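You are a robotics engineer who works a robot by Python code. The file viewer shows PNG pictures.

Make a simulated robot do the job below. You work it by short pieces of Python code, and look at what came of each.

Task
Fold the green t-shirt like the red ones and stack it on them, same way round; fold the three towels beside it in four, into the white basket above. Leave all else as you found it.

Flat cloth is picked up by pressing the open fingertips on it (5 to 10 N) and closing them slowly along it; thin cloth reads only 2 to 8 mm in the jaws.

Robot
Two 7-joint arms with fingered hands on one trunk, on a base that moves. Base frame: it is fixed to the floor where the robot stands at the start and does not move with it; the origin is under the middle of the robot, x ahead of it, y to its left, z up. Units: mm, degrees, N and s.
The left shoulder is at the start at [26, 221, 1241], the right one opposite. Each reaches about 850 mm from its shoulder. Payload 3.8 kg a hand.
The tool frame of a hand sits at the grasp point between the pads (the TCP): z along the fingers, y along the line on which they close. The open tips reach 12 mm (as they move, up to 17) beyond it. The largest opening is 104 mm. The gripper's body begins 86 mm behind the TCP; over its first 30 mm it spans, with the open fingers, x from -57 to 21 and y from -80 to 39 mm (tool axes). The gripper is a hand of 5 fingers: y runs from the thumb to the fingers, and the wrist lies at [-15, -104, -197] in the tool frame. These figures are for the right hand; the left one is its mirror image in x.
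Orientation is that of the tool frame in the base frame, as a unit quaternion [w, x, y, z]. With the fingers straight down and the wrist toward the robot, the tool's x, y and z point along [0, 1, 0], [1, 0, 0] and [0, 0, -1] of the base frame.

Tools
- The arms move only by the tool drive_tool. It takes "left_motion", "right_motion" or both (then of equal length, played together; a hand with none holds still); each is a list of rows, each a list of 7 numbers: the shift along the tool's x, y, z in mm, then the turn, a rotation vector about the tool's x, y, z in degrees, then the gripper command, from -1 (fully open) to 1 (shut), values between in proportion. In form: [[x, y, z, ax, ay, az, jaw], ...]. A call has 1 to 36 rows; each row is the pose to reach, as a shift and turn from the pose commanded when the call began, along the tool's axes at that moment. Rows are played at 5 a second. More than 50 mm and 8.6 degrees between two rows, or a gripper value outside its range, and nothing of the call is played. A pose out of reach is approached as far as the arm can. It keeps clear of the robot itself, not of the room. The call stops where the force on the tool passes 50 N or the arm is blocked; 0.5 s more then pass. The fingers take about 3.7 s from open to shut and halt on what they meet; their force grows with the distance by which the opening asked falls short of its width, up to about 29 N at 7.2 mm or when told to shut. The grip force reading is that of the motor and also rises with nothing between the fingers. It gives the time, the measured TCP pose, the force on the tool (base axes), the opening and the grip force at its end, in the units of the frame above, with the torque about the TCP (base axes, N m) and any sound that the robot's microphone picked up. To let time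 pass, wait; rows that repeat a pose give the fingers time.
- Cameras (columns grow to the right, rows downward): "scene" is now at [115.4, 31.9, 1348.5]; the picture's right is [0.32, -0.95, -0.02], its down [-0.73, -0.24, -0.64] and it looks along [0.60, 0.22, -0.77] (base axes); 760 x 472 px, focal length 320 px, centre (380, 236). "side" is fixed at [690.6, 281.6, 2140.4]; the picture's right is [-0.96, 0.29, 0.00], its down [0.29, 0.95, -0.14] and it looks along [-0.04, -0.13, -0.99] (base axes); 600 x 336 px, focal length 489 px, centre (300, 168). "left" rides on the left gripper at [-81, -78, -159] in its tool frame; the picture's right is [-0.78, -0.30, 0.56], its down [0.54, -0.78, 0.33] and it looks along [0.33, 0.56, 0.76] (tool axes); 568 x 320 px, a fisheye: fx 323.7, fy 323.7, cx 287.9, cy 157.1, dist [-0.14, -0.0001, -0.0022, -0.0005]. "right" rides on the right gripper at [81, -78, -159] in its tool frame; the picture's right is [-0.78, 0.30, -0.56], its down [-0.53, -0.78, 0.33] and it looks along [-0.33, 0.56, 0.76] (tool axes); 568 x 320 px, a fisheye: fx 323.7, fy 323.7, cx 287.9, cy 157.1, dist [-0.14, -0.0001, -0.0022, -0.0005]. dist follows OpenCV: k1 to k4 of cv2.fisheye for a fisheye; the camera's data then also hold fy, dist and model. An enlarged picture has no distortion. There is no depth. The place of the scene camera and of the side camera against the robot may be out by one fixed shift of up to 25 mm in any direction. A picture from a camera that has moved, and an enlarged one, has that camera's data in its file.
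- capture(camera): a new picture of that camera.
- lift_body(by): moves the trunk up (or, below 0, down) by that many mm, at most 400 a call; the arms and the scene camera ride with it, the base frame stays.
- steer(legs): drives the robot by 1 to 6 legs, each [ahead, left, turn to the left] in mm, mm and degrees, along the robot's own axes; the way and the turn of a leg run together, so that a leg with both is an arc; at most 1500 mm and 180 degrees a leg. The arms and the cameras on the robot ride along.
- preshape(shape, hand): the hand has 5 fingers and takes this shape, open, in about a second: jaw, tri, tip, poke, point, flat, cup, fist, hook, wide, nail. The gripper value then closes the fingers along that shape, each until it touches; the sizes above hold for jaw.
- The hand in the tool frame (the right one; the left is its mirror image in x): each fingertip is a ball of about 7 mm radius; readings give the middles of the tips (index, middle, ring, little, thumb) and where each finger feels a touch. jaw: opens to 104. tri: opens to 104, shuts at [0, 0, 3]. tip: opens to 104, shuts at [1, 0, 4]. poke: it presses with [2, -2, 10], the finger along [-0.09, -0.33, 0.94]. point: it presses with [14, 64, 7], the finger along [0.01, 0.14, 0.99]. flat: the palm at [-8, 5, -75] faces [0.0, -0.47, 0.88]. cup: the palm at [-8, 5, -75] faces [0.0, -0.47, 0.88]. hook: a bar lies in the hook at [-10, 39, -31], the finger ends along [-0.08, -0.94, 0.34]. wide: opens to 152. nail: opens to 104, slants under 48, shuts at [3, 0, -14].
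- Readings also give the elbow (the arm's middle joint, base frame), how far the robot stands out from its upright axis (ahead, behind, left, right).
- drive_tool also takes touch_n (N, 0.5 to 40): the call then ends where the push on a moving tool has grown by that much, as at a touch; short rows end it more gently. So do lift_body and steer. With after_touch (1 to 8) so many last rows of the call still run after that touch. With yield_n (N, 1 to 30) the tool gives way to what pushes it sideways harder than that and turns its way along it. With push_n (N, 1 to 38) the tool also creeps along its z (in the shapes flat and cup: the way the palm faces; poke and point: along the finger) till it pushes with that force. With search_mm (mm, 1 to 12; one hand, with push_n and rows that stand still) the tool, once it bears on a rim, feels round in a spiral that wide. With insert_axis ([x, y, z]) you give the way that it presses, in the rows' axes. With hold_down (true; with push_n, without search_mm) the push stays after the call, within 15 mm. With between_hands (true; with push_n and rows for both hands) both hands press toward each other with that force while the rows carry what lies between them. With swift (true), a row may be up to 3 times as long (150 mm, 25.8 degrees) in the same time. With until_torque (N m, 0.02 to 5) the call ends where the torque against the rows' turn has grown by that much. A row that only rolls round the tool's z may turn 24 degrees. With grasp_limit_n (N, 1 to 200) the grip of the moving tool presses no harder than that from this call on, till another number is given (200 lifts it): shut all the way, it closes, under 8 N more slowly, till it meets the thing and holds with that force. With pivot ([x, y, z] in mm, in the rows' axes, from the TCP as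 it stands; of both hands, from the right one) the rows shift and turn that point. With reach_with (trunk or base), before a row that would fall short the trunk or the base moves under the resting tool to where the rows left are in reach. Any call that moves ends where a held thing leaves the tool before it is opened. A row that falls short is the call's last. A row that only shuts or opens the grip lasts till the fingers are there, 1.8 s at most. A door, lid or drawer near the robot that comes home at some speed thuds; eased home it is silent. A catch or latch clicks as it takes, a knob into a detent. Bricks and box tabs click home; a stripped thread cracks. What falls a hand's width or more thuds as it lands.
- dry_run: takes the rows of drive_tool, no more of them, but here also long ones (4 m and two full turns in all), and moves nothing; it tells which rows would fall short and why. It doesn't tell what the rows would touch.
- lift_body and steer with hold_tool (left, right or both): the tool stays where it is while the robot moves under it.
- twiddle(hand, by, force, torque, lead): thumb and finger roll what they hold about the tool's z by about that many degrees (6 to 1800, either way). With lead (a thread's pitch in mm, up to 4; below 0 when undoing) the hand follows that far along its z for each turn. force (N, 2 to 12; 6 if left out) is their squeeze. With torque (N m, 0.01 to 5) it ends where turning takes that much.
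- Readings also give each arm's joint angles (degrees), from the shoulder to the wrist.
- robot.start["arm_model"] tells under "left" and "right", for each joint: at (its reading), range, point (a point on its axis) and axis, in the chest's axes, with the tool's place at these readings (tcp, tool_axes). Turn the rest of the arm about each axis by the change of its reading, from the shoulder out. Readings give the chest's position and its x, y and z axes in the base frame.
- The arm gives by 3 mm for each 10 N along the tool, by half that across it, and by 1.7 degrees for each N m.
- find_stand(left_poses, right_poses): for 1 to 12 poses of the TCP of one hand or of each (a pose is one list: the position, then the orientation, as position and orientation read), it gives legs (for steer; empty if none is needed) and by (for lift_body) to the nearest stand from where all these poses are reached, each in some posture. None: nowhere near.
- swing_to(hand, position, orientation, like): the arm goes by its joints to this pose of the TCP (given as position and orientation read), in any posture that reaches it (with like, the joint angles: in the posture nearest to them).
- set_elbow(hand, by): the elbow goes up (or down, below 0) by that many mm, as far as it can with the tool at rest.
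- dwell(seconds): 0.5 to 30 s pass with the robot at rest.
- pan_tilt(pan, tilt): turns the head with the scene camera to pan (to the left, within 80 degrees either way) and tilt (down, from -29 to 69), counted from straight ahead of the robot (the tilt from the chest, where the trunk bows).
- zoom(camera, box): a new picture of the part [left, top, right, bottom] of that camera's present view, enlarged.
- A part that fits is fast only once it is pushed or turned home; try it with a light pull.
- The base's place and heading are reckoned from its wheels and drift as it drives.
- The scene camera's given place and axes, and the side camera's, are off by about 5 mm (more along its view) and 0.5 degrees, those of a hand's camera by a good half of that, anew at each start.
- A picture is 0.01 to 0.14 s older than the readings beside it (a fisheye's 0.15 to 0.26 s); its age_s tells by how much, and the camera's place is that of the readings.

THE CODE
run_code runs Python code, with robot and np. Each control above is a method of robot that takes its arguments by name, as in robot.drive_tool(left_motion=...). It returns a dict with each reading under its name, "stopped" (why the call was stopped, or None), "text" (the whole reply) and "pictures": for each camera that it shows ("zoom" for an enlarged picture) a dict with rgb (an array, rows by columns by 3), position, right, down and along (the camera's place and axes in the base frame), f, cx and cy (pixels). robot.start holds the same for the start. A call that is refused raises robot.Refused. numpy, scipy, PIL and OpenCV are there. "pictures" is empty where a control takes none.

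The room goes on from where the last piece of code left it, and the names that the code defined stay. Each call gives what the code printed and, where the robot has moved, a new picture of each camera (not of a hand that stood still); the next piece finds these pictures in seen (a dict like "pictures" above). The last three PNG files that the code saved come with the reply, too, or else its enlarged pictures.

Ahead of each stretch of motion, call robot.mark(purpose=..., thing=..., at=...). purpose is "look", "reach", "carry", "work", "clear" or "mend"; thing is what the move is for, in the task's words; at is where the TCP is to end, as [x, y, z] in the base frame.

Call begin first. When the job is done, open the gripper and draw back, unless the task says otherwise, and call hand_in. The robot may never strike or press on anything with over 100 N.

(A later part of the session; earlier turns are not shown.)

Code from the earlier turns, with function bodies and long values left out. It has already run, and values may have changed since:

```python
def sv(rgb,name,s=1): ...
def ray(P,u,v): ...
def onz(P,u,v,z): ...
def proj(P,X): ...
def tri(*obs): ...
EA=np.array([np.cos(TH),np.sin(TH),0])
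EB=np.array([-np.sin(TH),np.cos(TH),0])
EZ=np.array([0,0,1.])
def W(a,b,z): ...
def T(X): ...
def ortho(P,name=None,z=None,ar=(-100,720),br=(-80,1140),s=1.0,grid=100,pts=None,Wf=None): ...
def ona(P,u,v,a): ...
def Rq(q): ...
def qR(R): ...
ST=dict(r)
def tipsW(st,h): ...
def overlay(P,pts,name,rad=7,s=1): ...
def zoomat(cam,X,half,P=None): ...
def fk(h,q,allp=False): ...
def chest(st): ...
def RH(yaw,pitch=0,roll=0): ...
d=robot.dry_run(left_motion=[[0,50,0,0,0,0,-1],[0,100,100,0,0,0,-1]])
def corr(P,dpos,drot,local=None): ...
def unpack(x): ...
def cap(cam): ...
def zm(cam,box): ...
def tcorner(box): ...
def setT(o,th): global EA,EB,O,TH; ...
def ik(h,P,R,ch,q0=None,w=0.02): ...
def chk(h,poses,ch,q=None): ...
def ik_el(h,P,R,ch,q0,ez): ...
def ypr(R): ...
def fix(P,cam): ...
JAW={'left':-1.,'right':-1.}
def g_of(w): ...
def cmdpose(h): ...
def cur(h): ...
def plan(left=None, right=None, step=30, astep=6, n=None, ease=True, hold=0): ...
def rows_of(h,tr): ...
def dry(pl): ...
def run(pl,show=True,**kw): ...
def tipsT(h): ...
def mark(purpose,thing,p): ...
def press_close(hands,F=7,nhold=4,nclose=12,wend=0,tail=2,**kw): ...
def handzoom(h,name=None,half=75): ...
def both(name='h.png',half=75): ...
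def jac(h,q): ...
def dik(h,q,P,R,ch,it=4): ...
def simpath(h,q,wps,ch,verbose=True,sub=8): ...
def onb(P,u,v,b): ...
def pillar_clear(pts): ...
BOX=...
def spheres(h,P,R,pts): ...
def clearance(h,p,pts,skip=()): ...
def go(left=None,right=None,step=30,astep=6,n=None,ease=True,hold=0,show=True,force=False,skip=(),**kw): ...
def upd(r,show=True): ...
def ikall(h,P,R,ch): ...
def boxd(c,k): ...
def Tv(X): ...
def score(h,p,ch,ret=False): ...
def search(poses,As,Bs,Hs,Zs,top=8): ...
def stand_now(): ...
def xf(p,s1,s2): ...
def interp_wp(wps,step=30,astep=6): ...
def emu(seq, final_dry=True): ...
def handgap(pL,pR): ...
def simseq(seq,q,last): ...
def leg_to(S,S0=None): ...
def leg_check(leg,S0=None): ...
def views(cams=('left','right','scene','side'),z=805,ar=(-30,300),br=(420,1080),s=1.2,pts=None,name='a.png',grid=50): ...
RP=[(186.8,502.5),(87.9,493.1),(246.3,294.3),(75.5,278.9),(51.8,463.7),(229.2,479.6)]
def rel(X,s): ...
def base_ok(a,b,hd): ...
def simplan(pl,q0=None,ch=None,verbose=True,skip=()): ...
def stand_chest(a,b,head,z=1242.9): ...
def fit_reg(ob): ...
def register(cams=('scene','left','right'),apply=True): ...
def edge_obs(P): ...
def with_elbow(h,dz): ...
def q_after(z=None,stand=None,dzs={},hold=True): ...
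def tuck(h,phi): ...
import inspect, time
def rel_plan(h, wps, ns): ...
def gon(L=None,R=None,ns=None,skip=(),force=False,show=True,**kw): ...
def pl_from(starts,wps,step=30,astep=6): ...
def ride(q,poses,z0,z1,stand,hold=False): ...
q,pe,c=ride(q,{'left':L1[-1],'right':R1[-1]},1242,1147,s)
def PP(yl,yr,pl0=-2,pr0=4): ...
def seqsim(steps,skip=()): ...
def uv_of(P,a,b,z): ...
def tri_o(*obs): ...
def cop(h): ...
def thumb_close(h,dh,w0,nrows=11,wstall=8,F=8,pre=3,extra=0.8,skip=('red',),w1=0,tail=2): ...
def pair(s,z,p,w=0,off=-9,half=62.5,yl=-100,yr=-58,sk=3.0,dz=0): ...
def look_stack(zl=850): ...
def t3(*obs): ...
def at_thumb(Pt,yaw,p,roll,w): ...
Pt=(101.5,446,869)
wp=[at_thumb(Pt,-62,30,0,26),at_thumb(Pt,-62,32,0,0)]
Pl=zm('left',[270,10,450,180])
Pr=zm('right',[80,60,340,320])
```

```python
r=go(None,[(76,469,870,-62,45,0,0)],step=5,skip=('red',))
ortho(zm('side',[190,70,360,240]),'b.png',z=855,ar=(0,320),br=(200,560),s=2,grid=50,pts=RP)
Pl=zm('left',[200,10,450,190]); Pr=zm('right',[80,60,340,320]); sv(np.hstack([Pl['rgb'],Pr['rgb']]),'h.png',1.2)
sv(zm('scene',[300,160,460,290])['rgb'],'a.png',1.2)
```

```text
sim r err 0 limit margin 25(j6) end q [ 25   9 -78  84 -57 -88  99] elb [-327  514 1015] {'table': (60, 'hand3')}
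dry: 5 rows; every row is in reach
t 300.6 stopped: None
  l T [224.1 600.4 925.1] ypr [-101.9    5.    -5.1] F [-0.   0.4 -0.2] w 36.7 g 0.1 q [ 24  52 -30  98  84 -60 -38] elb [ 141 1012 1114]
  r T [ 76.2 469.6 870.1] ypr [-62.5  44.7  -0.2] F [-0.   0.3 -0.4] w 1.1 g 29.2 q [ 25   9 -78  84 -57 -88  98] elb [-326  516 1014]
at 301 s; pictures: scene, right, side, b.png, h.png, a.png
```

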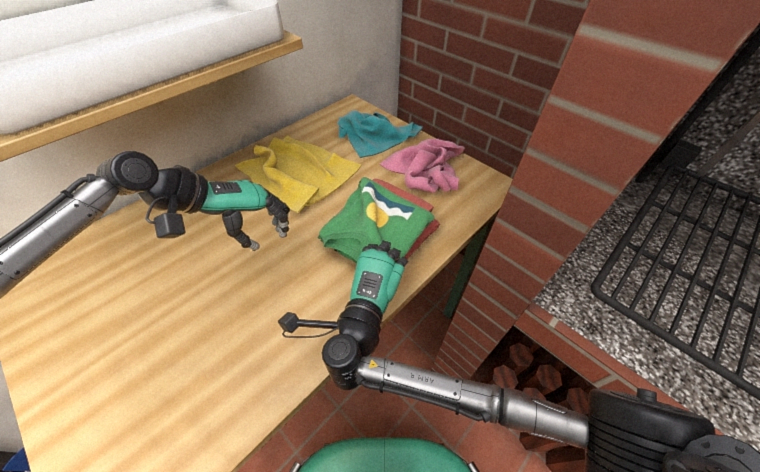

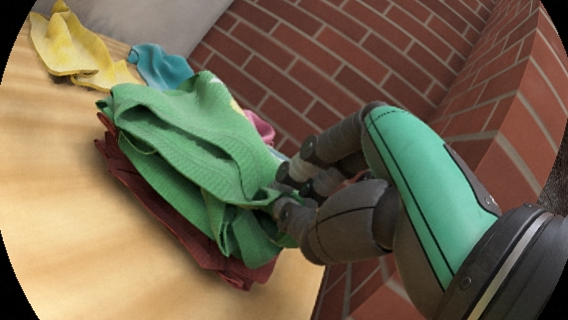

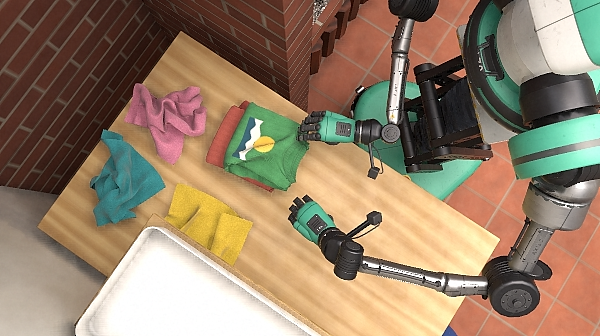

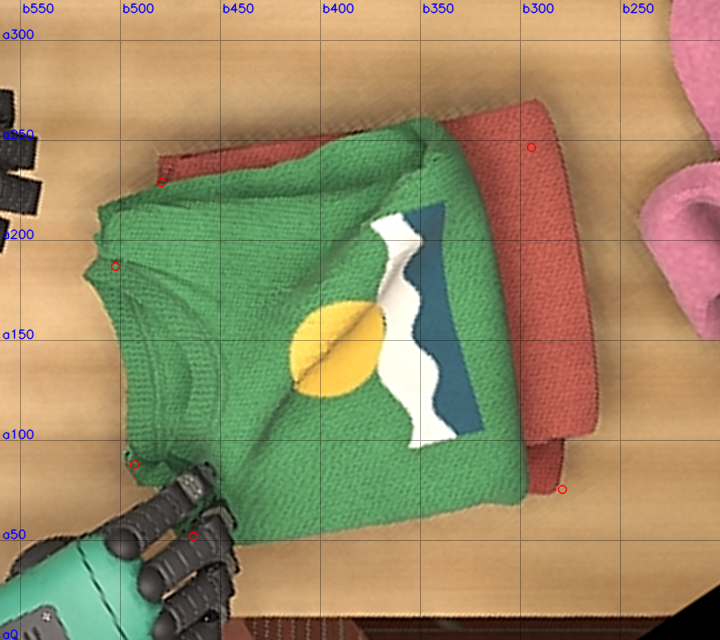

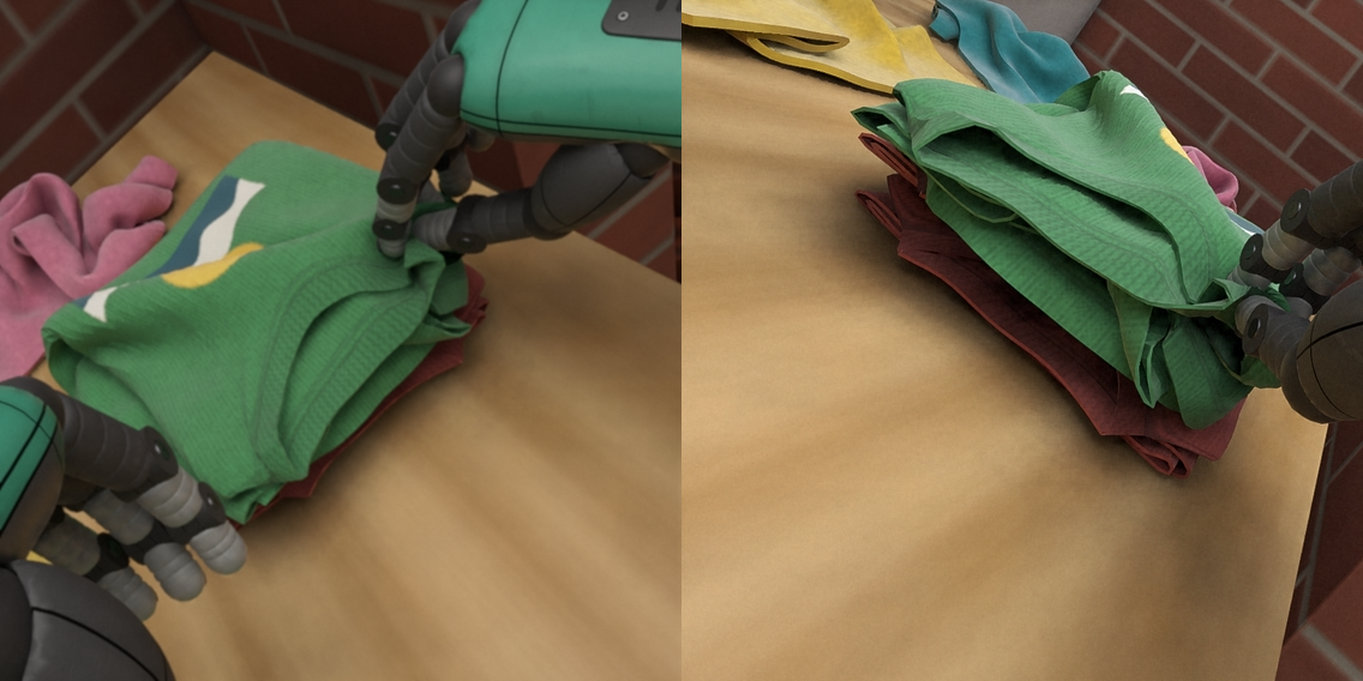

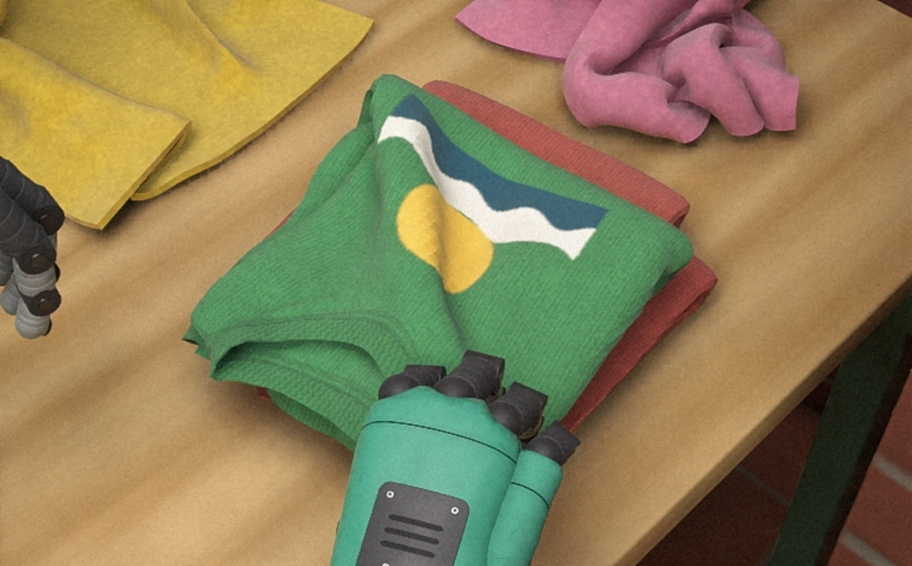

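```python
mark('clear','green t-shirt',(45,540,905))
r=gon(None,[(72,475,878,-62,45,0,24),(60,497,878,-62,42,0,26),(48,545,905,-60,35,0,30)],[6,2,3],skip=('red',))
ortho(zm('side',[190,70,360,240]),'b.png',z=855,ar=(0,320),br=(200,560),s=2,grid=50,pts=RP)
Pl=zm('left',[200,10,450,190]); Pr=zm('right',[100,40,340,290]); sv(np.hstack([Pl['rgb'],Pr['rgb']]),'h.png',1.2)
Ps=zm('scene',[300,160,460,290]); sv(Ps['rgb'],'a.png',1.2)
```

```text
sim r err 0 limit margin 19(j6) end q [ 20   9 -79 100 -52 -96  86] elb [-342  532 1005] {'table': (62, 'hand3')}
dry: 11 rows; every row is in reach
t 303.3 stopped: None
  l T [224.  600.6 925.1] ypr [-101.9    5.1   -5. ] F [ 0.   0.2 -0.1] w 36.7 g 0.1 q [ 24  52 -30  98  84 -60 -38] elb [ 141 1012 1115]
  r T [ 47.5 545.6 905.4] ypr [-59.6  35.4   0.1] F [-0.   0.1 -0.1] w 31.3 g 0.0 q [ 21   9 -79 101 -52 -96  87] elb [-344  530 1006]
at 303 s; pictures: scene, right, side, b.png, h.png, a.png
```

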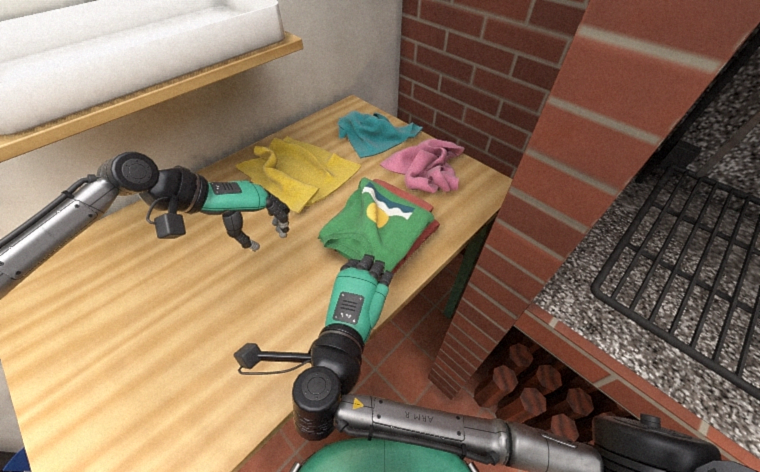

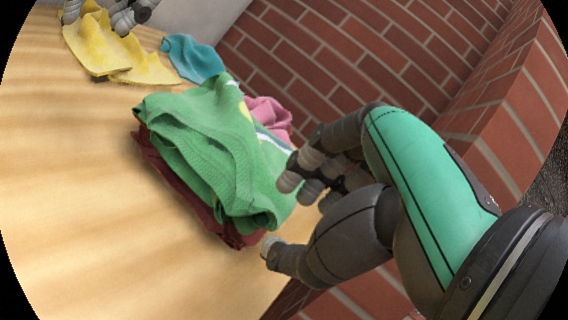

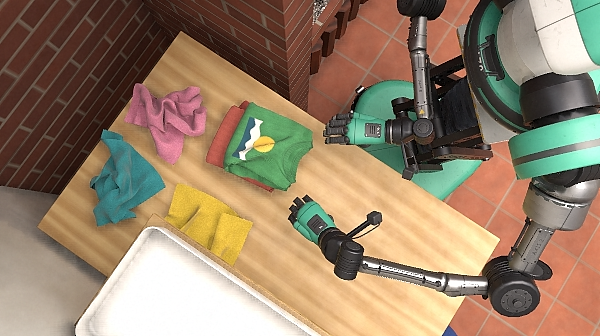

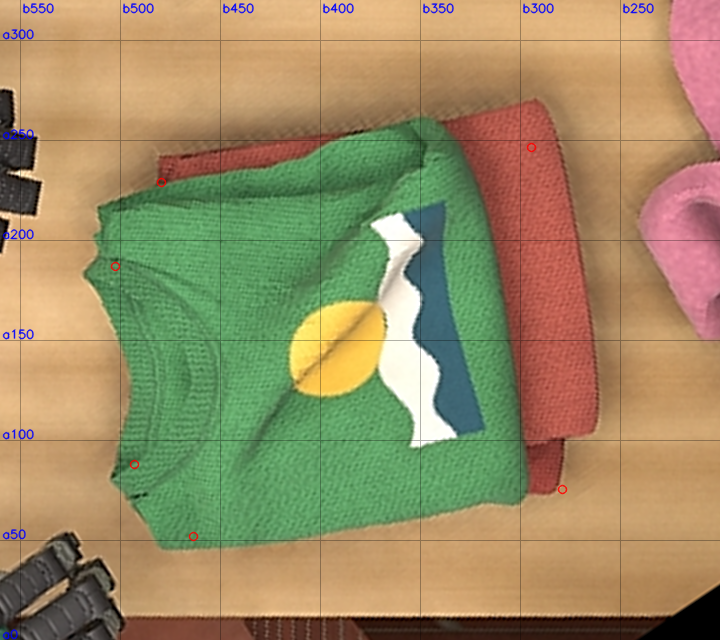

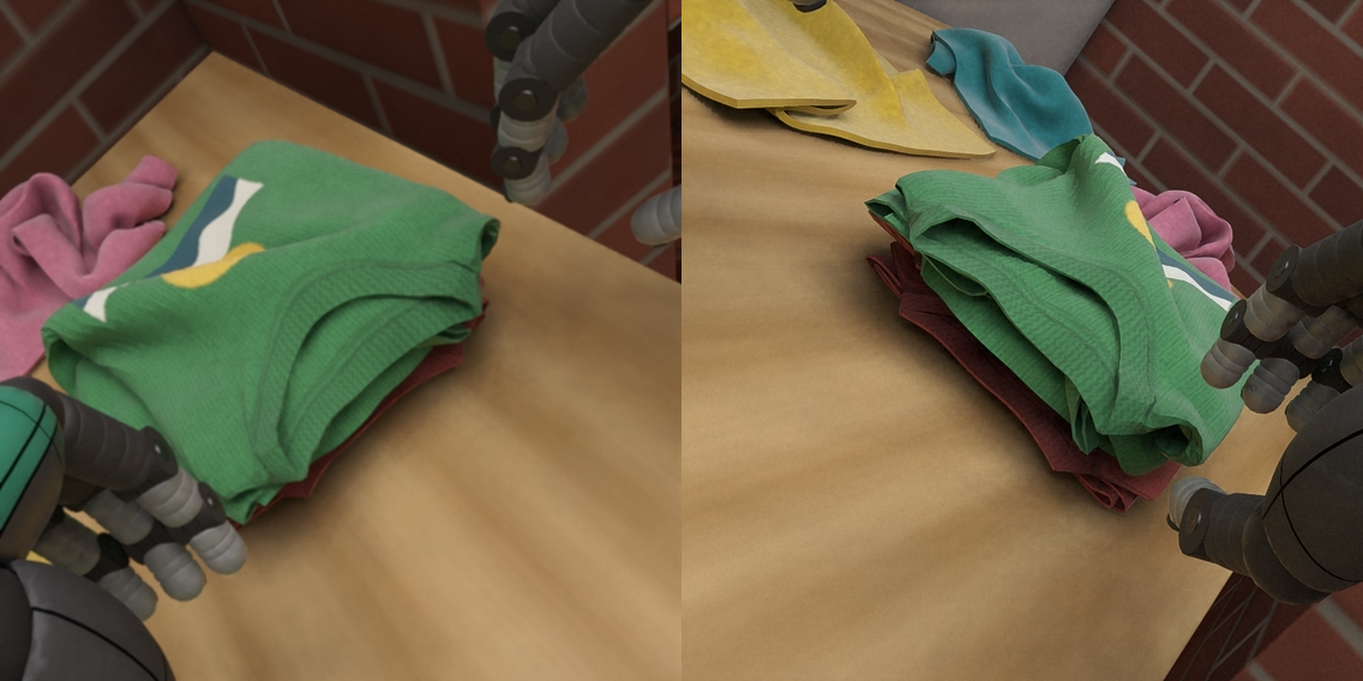

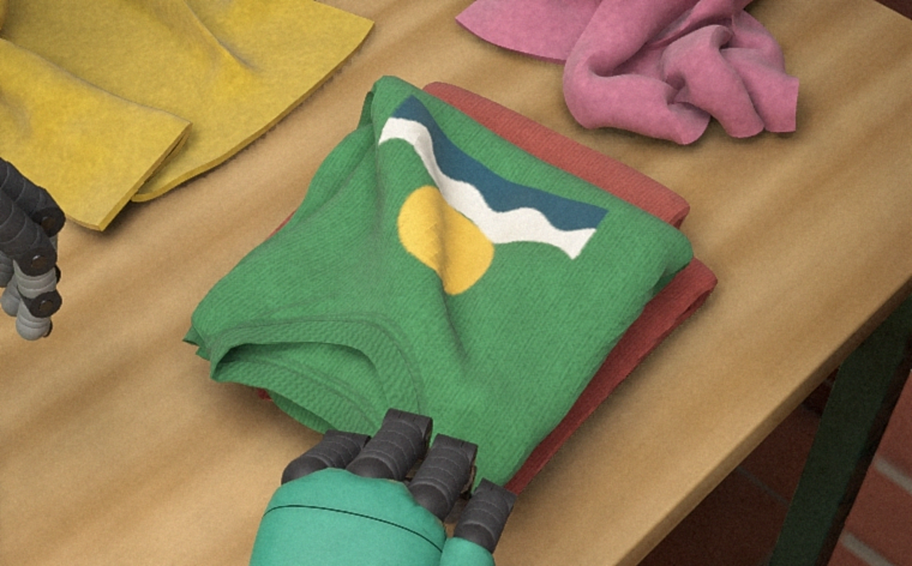

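```python
Psd=zm('side',[190,70,360,240])
def oo(P,a,b,z): return (P,)+uv_of(P,a,b,z)
def sc(u,v,k=1.2): return (Ps,u/k,v/k)
print('print far blue',t3(oo(Psd,218.5,337.5,855),sc(413,96)))
print('print far white',t3(oo(Psd,207,374,855),sc(378,142)))
print('print near blue',t3(oo(Psd,105,318,855),sc(607,210)))
print('print near white',t3(oo(Psd,96,355,855),sc(578,260)))
print('sun/white',t3(oo(Psd,170,371,855),sc(437,190)))
print('sun low',t3(oo(Psd,127,413,855),sc(447,294)))
print('far tip',t3(oo(Psd,183,518,855),sc(213,378)))
print('far shoulder',t3(oo(Psd,217,511,855),sc(183,338)))
```

```text
print far blue (array([220.6, 345.8, 895.2]), array([0.1, 0.1]))
print far white (array([209.5, 381.1, 894.7]), array([0., 0.]))
print near blue (array([107.9, 322.6, 876.3]), array([0.2, 0.2]))
print near white (array([ 97.9, 357.5, 874.7]), array([1.6, 1.6]))
sun/white (array([172.7, 376.3, 883.6]), array([0.1, 0.1]))
sun low (array([128.8, 415. , 872.9]), array([0.8, 0.8]))
far tip (array([182.6, 517.2, 853.8]), array([0.7, 0.7]))
far shoulder (array([216.2, 509.7, 847.2]), array([0.8, 0.8]))
at 303 s; pictures: 665_zoom.png
```

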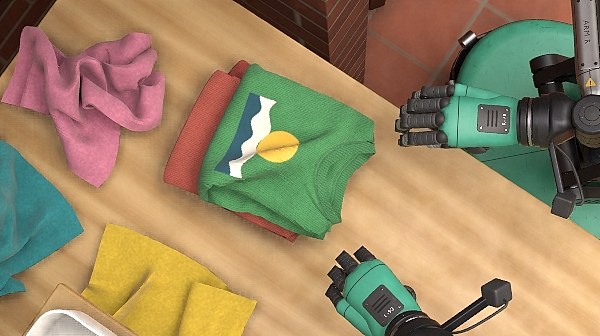

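```python
mark('work','green t-shirt',(191,413,845))
upd(robot.preshape(shape='flat',hand='left'),False); JAW['left']=-1.0
print(ST['left_fingertips'],cur('left'))
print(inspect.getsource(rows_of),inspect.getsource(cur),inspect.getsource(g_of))
R_=RH(-81,28,0)
print([np.round((R_@np.array(t))@np.array([EA,EB,EZ]).T,1) for t in ST['left_fingertips']])
```

```text
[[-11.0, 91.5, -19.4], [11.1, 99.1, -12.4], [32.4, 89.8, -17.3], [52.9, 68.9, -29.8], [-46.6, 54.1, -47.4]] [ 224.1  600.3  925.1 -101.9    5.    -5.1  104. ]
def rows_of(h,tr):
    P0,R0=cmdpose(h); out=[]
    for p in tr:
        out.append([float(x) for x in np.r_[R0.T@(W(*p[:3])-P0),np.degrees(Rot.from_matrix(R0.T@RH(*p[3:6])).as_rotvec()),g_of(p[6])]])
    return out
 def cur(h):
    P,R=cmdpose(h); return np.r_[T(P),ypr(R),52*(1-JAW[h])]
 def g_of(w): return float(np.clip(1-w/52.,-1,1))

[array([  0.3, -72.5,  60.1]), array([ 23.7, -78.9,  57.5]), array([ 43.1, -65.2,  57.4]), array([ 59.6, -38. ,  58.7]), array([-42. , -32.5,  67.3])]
at 304 s; pictures: scene, left, side
```

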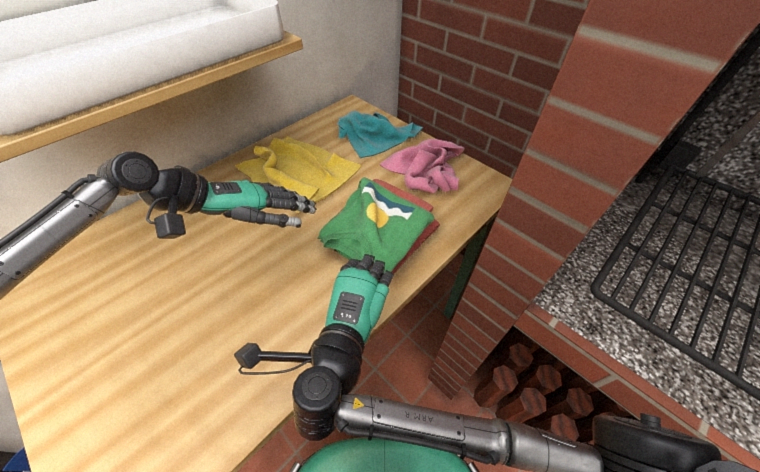

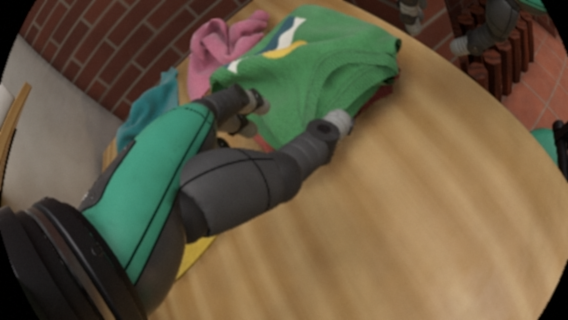

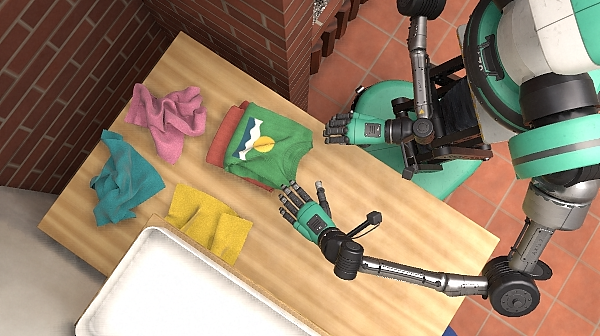

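```python
L=[(205,520,890,-90,25,-2,104),(186,420,848,-81,34,0,104)]
R=[(10,590,935,-56,26,0,30),(-15,610,960,-52,20,0,30)]
r=go(L,R,step=26,astep=7,skip=('red','table'),show=False)
r=go([(196,393,816,-81,34,0,104)],None,step=8,skip=('red','table'),show=False)
c=cur('left'); d=c.copy(); d[2]-=36
r=gon([d],None,[9],skip=('red','table'),touch_n=9)
ortho(zm('side',[190,70,360,240]),'b.png',z=850,ar=(0,320),br=(200,560),s=2,grid=50,pts=RP)
Ps=zm('scene',[300,160,460,290]); sv(Ps['rgb'],'a.png',1.2)
```

```text
sim l err 0 limit margin 44(j2) end q [ 18  22 -33  79  66 -15 -41] elb [  53  917 1022] {}
sim r err 0 limit margin 10(j6) end q [  16   12  -79  125  -42 -105   70] elb [-371  537 1000] {}
sim arms gap 64 ('hand4', 'hand0', 6)
dry: 10 rows; right hand would fall short: row 8, 9, 10 (row 8: the arm would meet the robot's body; short by 8.0 mm and 1.0 degrees; the last pose is in reach with the trunk moved by 50.0 mm; with reach_with the robot looks for a place from which the rows are in reach)
Traceback (most recent call last):
  File "code163", line 3, in <module>
    r=go(L,R,step=26,astep=7,skip=('red','table'),show=False)
  File "code32", line 42, in go
    if not dry(pl) and not force: raise RuntimeError('not in reach')
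                                  ^^^^^^^^^^^^^^^^^^^^^^^^^^^^^^^^^^
RuntimeError: not in reach
at 304 s; pictures: scene, side
```

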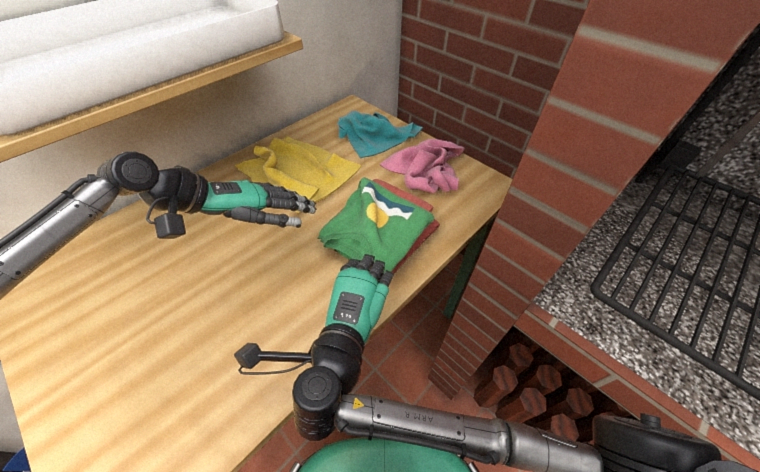

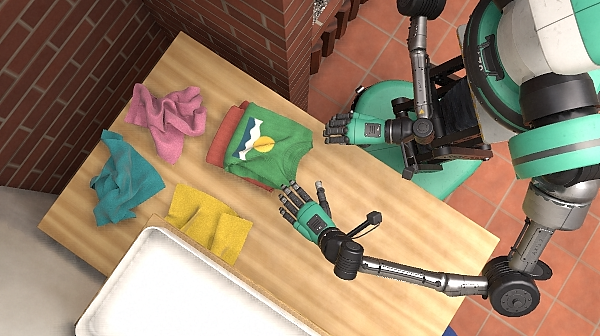

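```python
R=[(5,520,930,-52,26,0,30),(-35,485,940,-42,18,0,30)]
r=go(L,R,step=26,astep=7,skip=('red','table'),show=False)
r=go([(196,393,816,-81,34,0,104)],None,step=8,skip=('red','table'),show=False)
c=cur('left'); d=c.copy(); d[2]-=36
r=gon([d],None,[9],skip=('red','table'),touch_n=9)
ortho(zm('side',[190,70,360,240]),'b.png',z=850,ar=(0,320),br=(200,560),s=2,grid=50,pts=RP)
Ps=zm('scene',[300,160,460,290]); sv(Ps['rgb'],'a.png',1.2)
```

```text
sim l err 0 limit margin 44(j2) end q [ 18  22 -33  79  66 -15 -41] elb [  53  917 1022] {}
sim r err 0 limit margin 10(j4) end q [ 20  40 -65 133 -18 -82  70] elb [-457  435 1057] {}
dry: 10 rows; every row is in reach
sim l err 0 limit margin 39(j2) end q [ 25  17 -37  64  93 -12 -69] elb [  57  876 1028] {}
dry: 7 rows; every row is in reach
sim l err 0 limit margin 30(j2) end q [ 23   8 -24  53 104 -19 -94] elb [  27  850 1019] {}
dry: 9 rows; every row is in reach
t 310.9 stopped: stopped in row 8 (left hand): the force on the tool changed by as much as was asked; the commanded pose now lies on the row's line, as far along as the tool got
  l T [197.  393.7 797. ] ypr [-81.   33.8  -0. ] F [-1.   2.2  5.4] w 0.0 g 0.0 q [ 24  12 -30  58  98 -16 -82] elb [  40  862 1021]
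  r T [-35.7 485.2 940.6] ypr [-42.2  17.6   0.1] F [ 0.1  0.  -0.4] w 31.3 g 0.1 q [ 20  40 -65 134 -18 -82  70] elb [-456  437 1054]
   ["stopped in row 8 (left hand): the force on the tool changed by as much as was asked; the commanded pose now lies on the row's line, as far along as the tool got"]
at 311 s; pictures: scene, right, left, side, b.png, a.png
```

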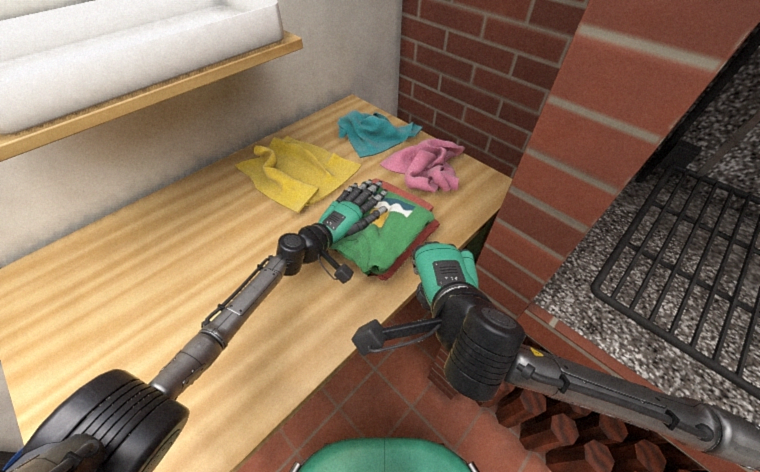

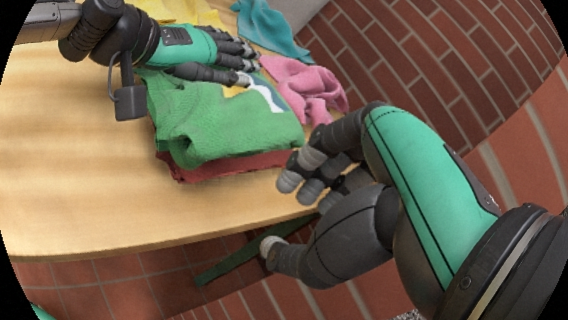

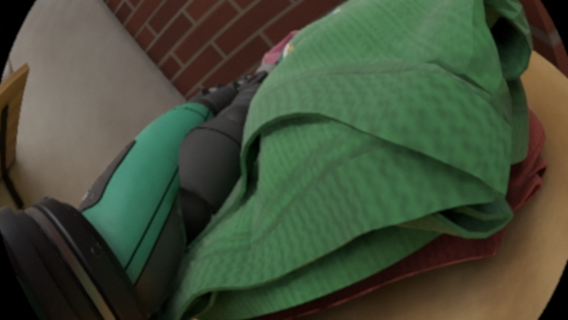

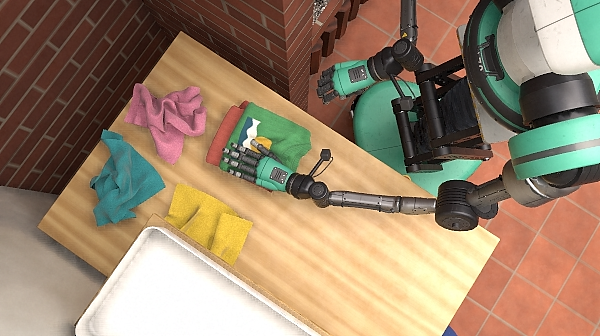

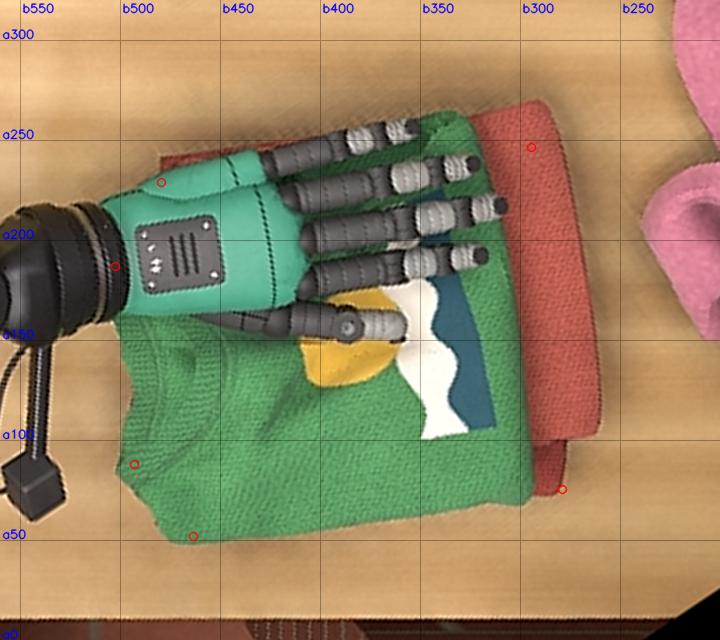

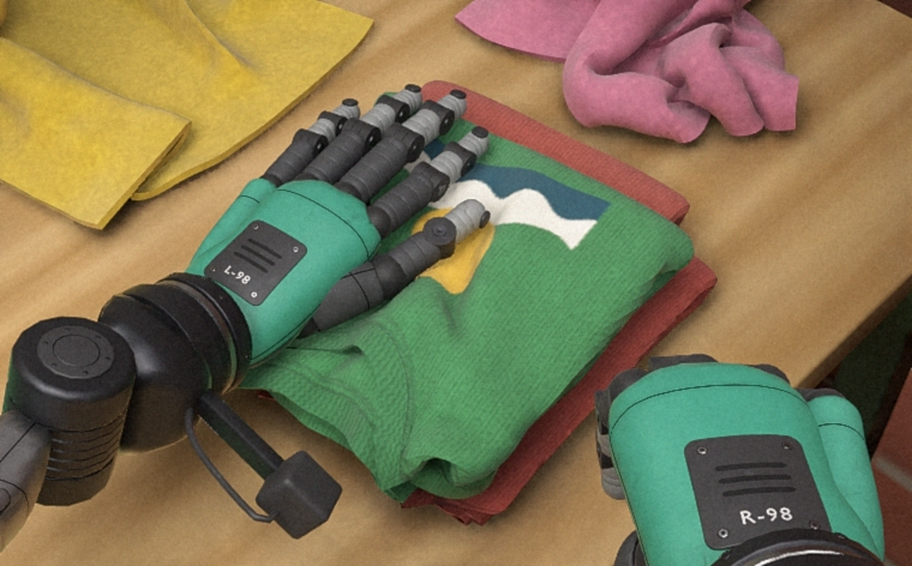

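```python
r=gon([(197,392,793,-81,29,0,104)],None,[4],skip=('red','table'),touch_n=6)
mark('clear','green t-shirt',(215,560,905))
r=go([(197,398,840,-81,30,0,104),(205,470,890,-78,26,0,104),(225,580,910,-66,18,0,104)],None,step=26,skip=('red','table'))
ortho(zm('side',[190,70,360,240]),'b.png',z=860,ar=(0,320),br=(200,560),s=2,grid=50,pts=RP)
Ps=zm('scene',[300,160,460,290]); sv(Ps['rgb'],'a.png',1.2)
sv(zm('right',[120,20,340,220])['rgb'],'h.png',1.5)
```

```text
sim l err 0 limit margin 35(j2) end q [ 29  16 -42  59  85 -12 -57] elb [  65  862 1036] {}
dry: 4 rows; every row is in reach
t 312.1 stopped: None
  l T [195.6 393.8 794.4] ypr [-81.3  29.5   0.4] F [-0.6  1.8  3.3] w 96.1 g 0.0 q [ 28  16 -41  60  85 -12 -59] elb [  63  865 1034]
  r T [-35.5 485.1 940.7] ypr [-42.2  17.6   0.1] F [-0.1 -0.   0. ] w 31.3 g 0.0 q [ 20  40 -65 134 -18 -82  70] elb [-456  437 1054]
sim l err 0 limit margin 29(j4) end q [ -3  34 -11 114  31 -45   3] elb [  35 1030 1033] {}
dry: 12 rows; every row is in reach
t 315.2 stopped: None
  l T [225.3 579.2 910.8] ypr [-66.   18.   -0.3] F [-0.2  0.3 -0.2] w 96.1 g 0.1 q [ -3  33 -10 114  31 -46   1] elb [  31 1026 1030]
  r T [-35.3 484.8 940.5] ypr [-42.2  17.6   0.1] F [-0.   0.1 -0.2] w 31.3 g 0.0 q [ 20  40 -65 134 -18 -82  70] elb [-456  436 1055]
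at 315 s; pictures: scene, left, side, b.png, a.png, h.png
```

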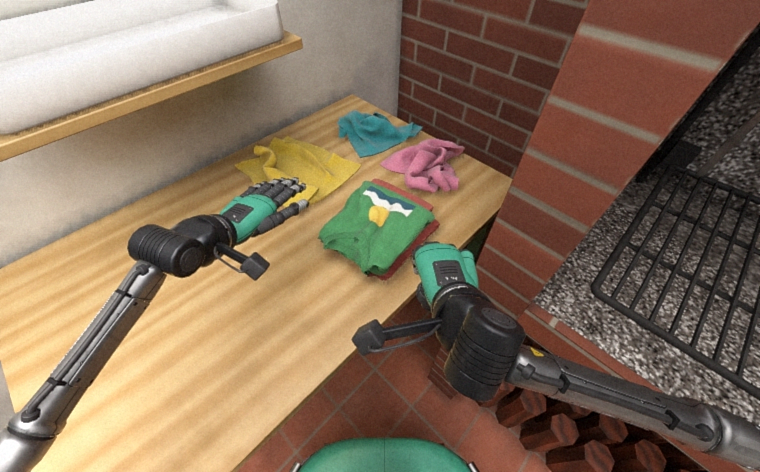

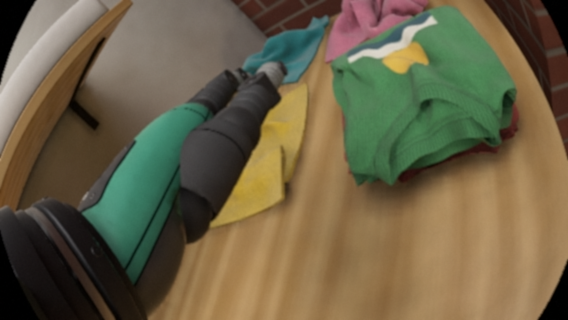

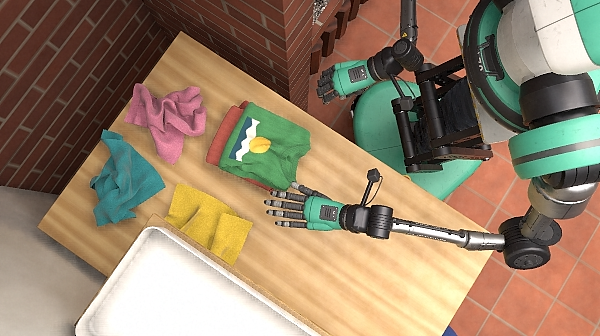

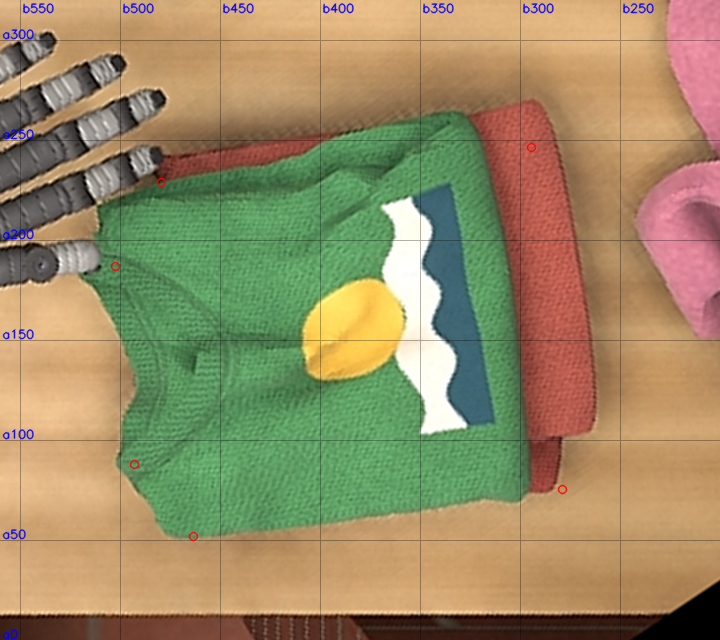

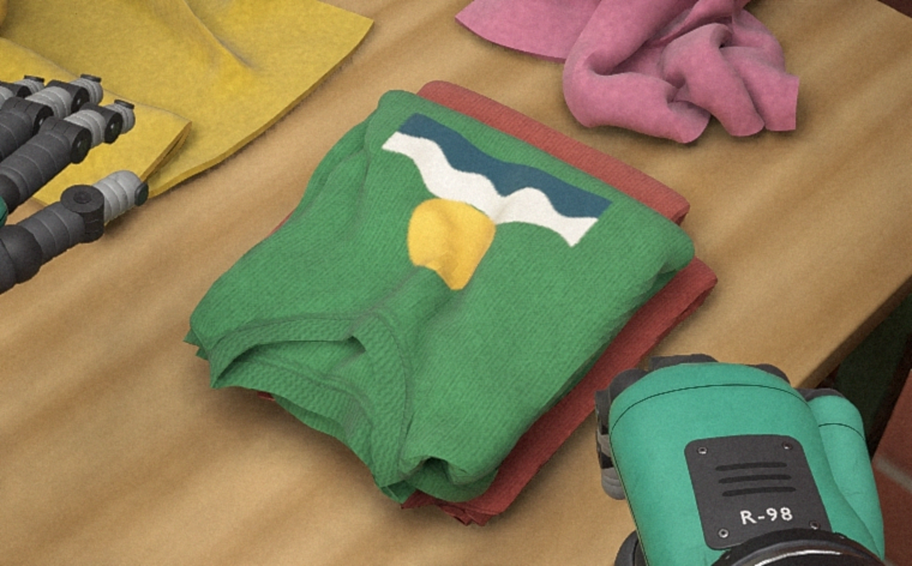

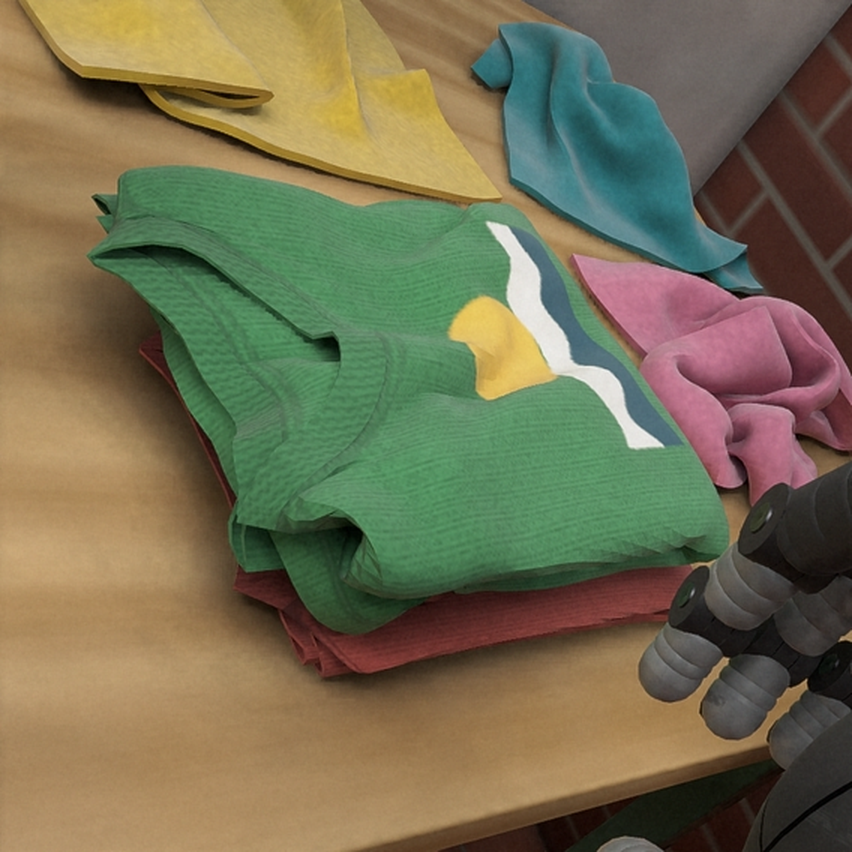

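```python
BOX_red_old=BOX['red']; print(BOX)
ortho(zm('side',[70,60,280,280]),'b.png',z=806,ar=(60,680),br=(-60,540),s=1.7,grid=50)
Ps=zm('scene',[225,100,475,220]); sv(Ps['rgb'],'a.png',1.7)
```

```text
{'pillar': ((-184, -600, 0), (-56, 326, 2500)), 'shelf': ((420, 328, 1106), (700, 830, 1132)), 'basket': ((434, 350, 1132), (668, 815, 1195)), 'table': ((0, 0, 770), (670, 1060, 800)), 'wall': ((685, -600, 0), (900, 3000, 2500)), 'rack': ((250, 1420, 0), (700, 3000, 2000)), 'grill': ((-900, -600, 0), (-184, 335, 800)), 'red': ((45, 275, 790), (250, 505, 835))}
at 315 s; pictures: b.png, a.png
```

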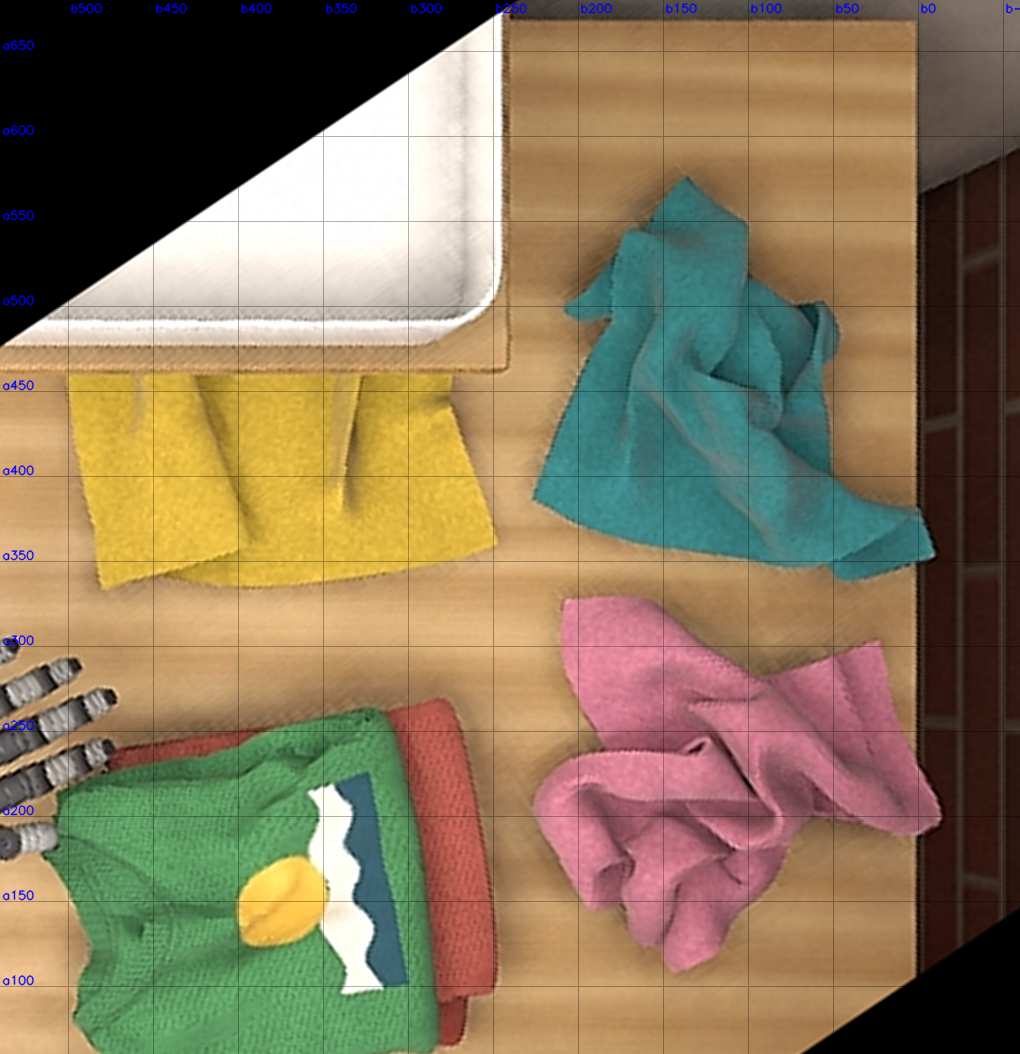

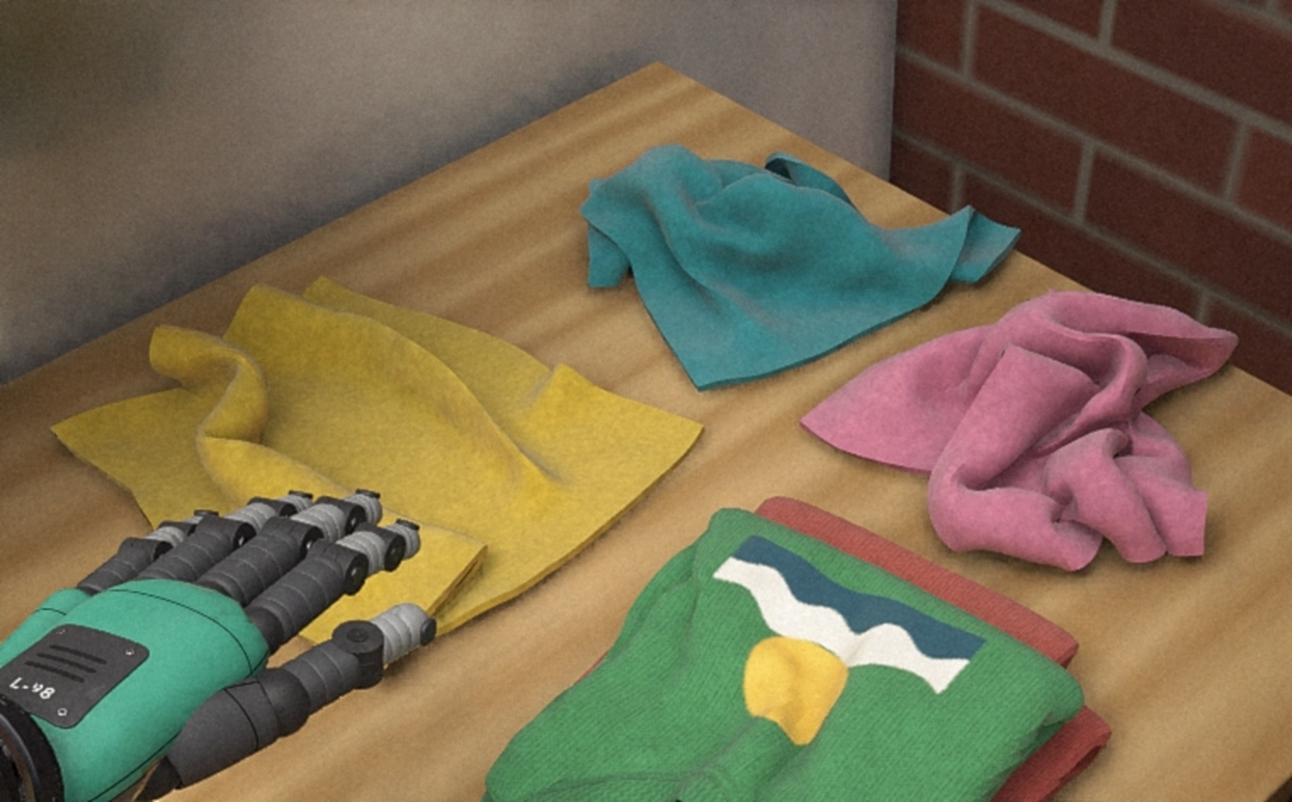

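```python
BOX['red']=((45,258,790),(270,520,880))
Pl=zm('left',[190,150,330,260]); Pr=zm('right',[130,0,260,70]); Pd=zm('side',[190,215,280,290])
sv(np.hstack([Pl['rgb'],Pr['rgb']]),'h.png'); sv(Pd['rgb'],'a.png',1.3)
S3a=np.array((-262,742,-20.)); S3=np.array((-235,745,8.))
JAWsave=JAW['left']
seqsim([('move',[(300,520,930,-50,8,0,36),(345,471,900,-41,3,0,36)],[(-20,500,985,-42,16,0,36),(-5,500,1015,-42,14,0,36)]),('lift',-78),
        ('move',[(335,480,850,-41,25,0,0)],None),('leg',S3a),('leg',S3)])
```

```text
-- move 
sim l err 0 limit margin 29(j4) end q [ 35  12 -18  70   8 -62  19] elb [  85  829 1059] {}
sim r err 0 limit margin 7(j4) end q [ 28  29 -60 136  -6 -97  60] elb [-385  435 1049] {}
-- lift -78
  ride left e0 [ 35  13 -17  77   7 -65  19] [ 92 831 966]
  ride right e0 [  30   28  -61  139   -9 -100   60] [-377  430  961]
-- move 
sim l err 0 limit margin 35(j2) end q [ 19  15 -16  95  -7 -47  29] elb [ 51 891 932] {'table': (45, 'hand0'), 'red': (-3, 'hand3')}
sim r err 0 limit margin 4(j4) end q [  30   28  -61  139   -9 -100   60] elb [-377  430  961] {}
   NOT OK
-- leg [-262.  742.  -20.]
   base gap 30 {'pillar': (-8, 'right', 'upper'), 'table': (63, 'left', 'upper'), 'red': (-3, 'left', 'hand3')}
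   {'left': [397, 720, 850, -16, 25, 0, 0], 'right': [81, 592, 937, -17, 14, 0, 36]}
-- leg [-235.  745.    8.]
   base gap 30 {'pillar': (-19, 'right', 'upper'), 'table': (68, 'left', 'upper'), 'red': (40, 'right', 'upper')}
   {'left': [357, 1035, 850, 12, 25, 0, 0], 'right': [138, 774, 937, 11, 14, 0, 36]}
at 315 s; pictures: h.png, a.png
```

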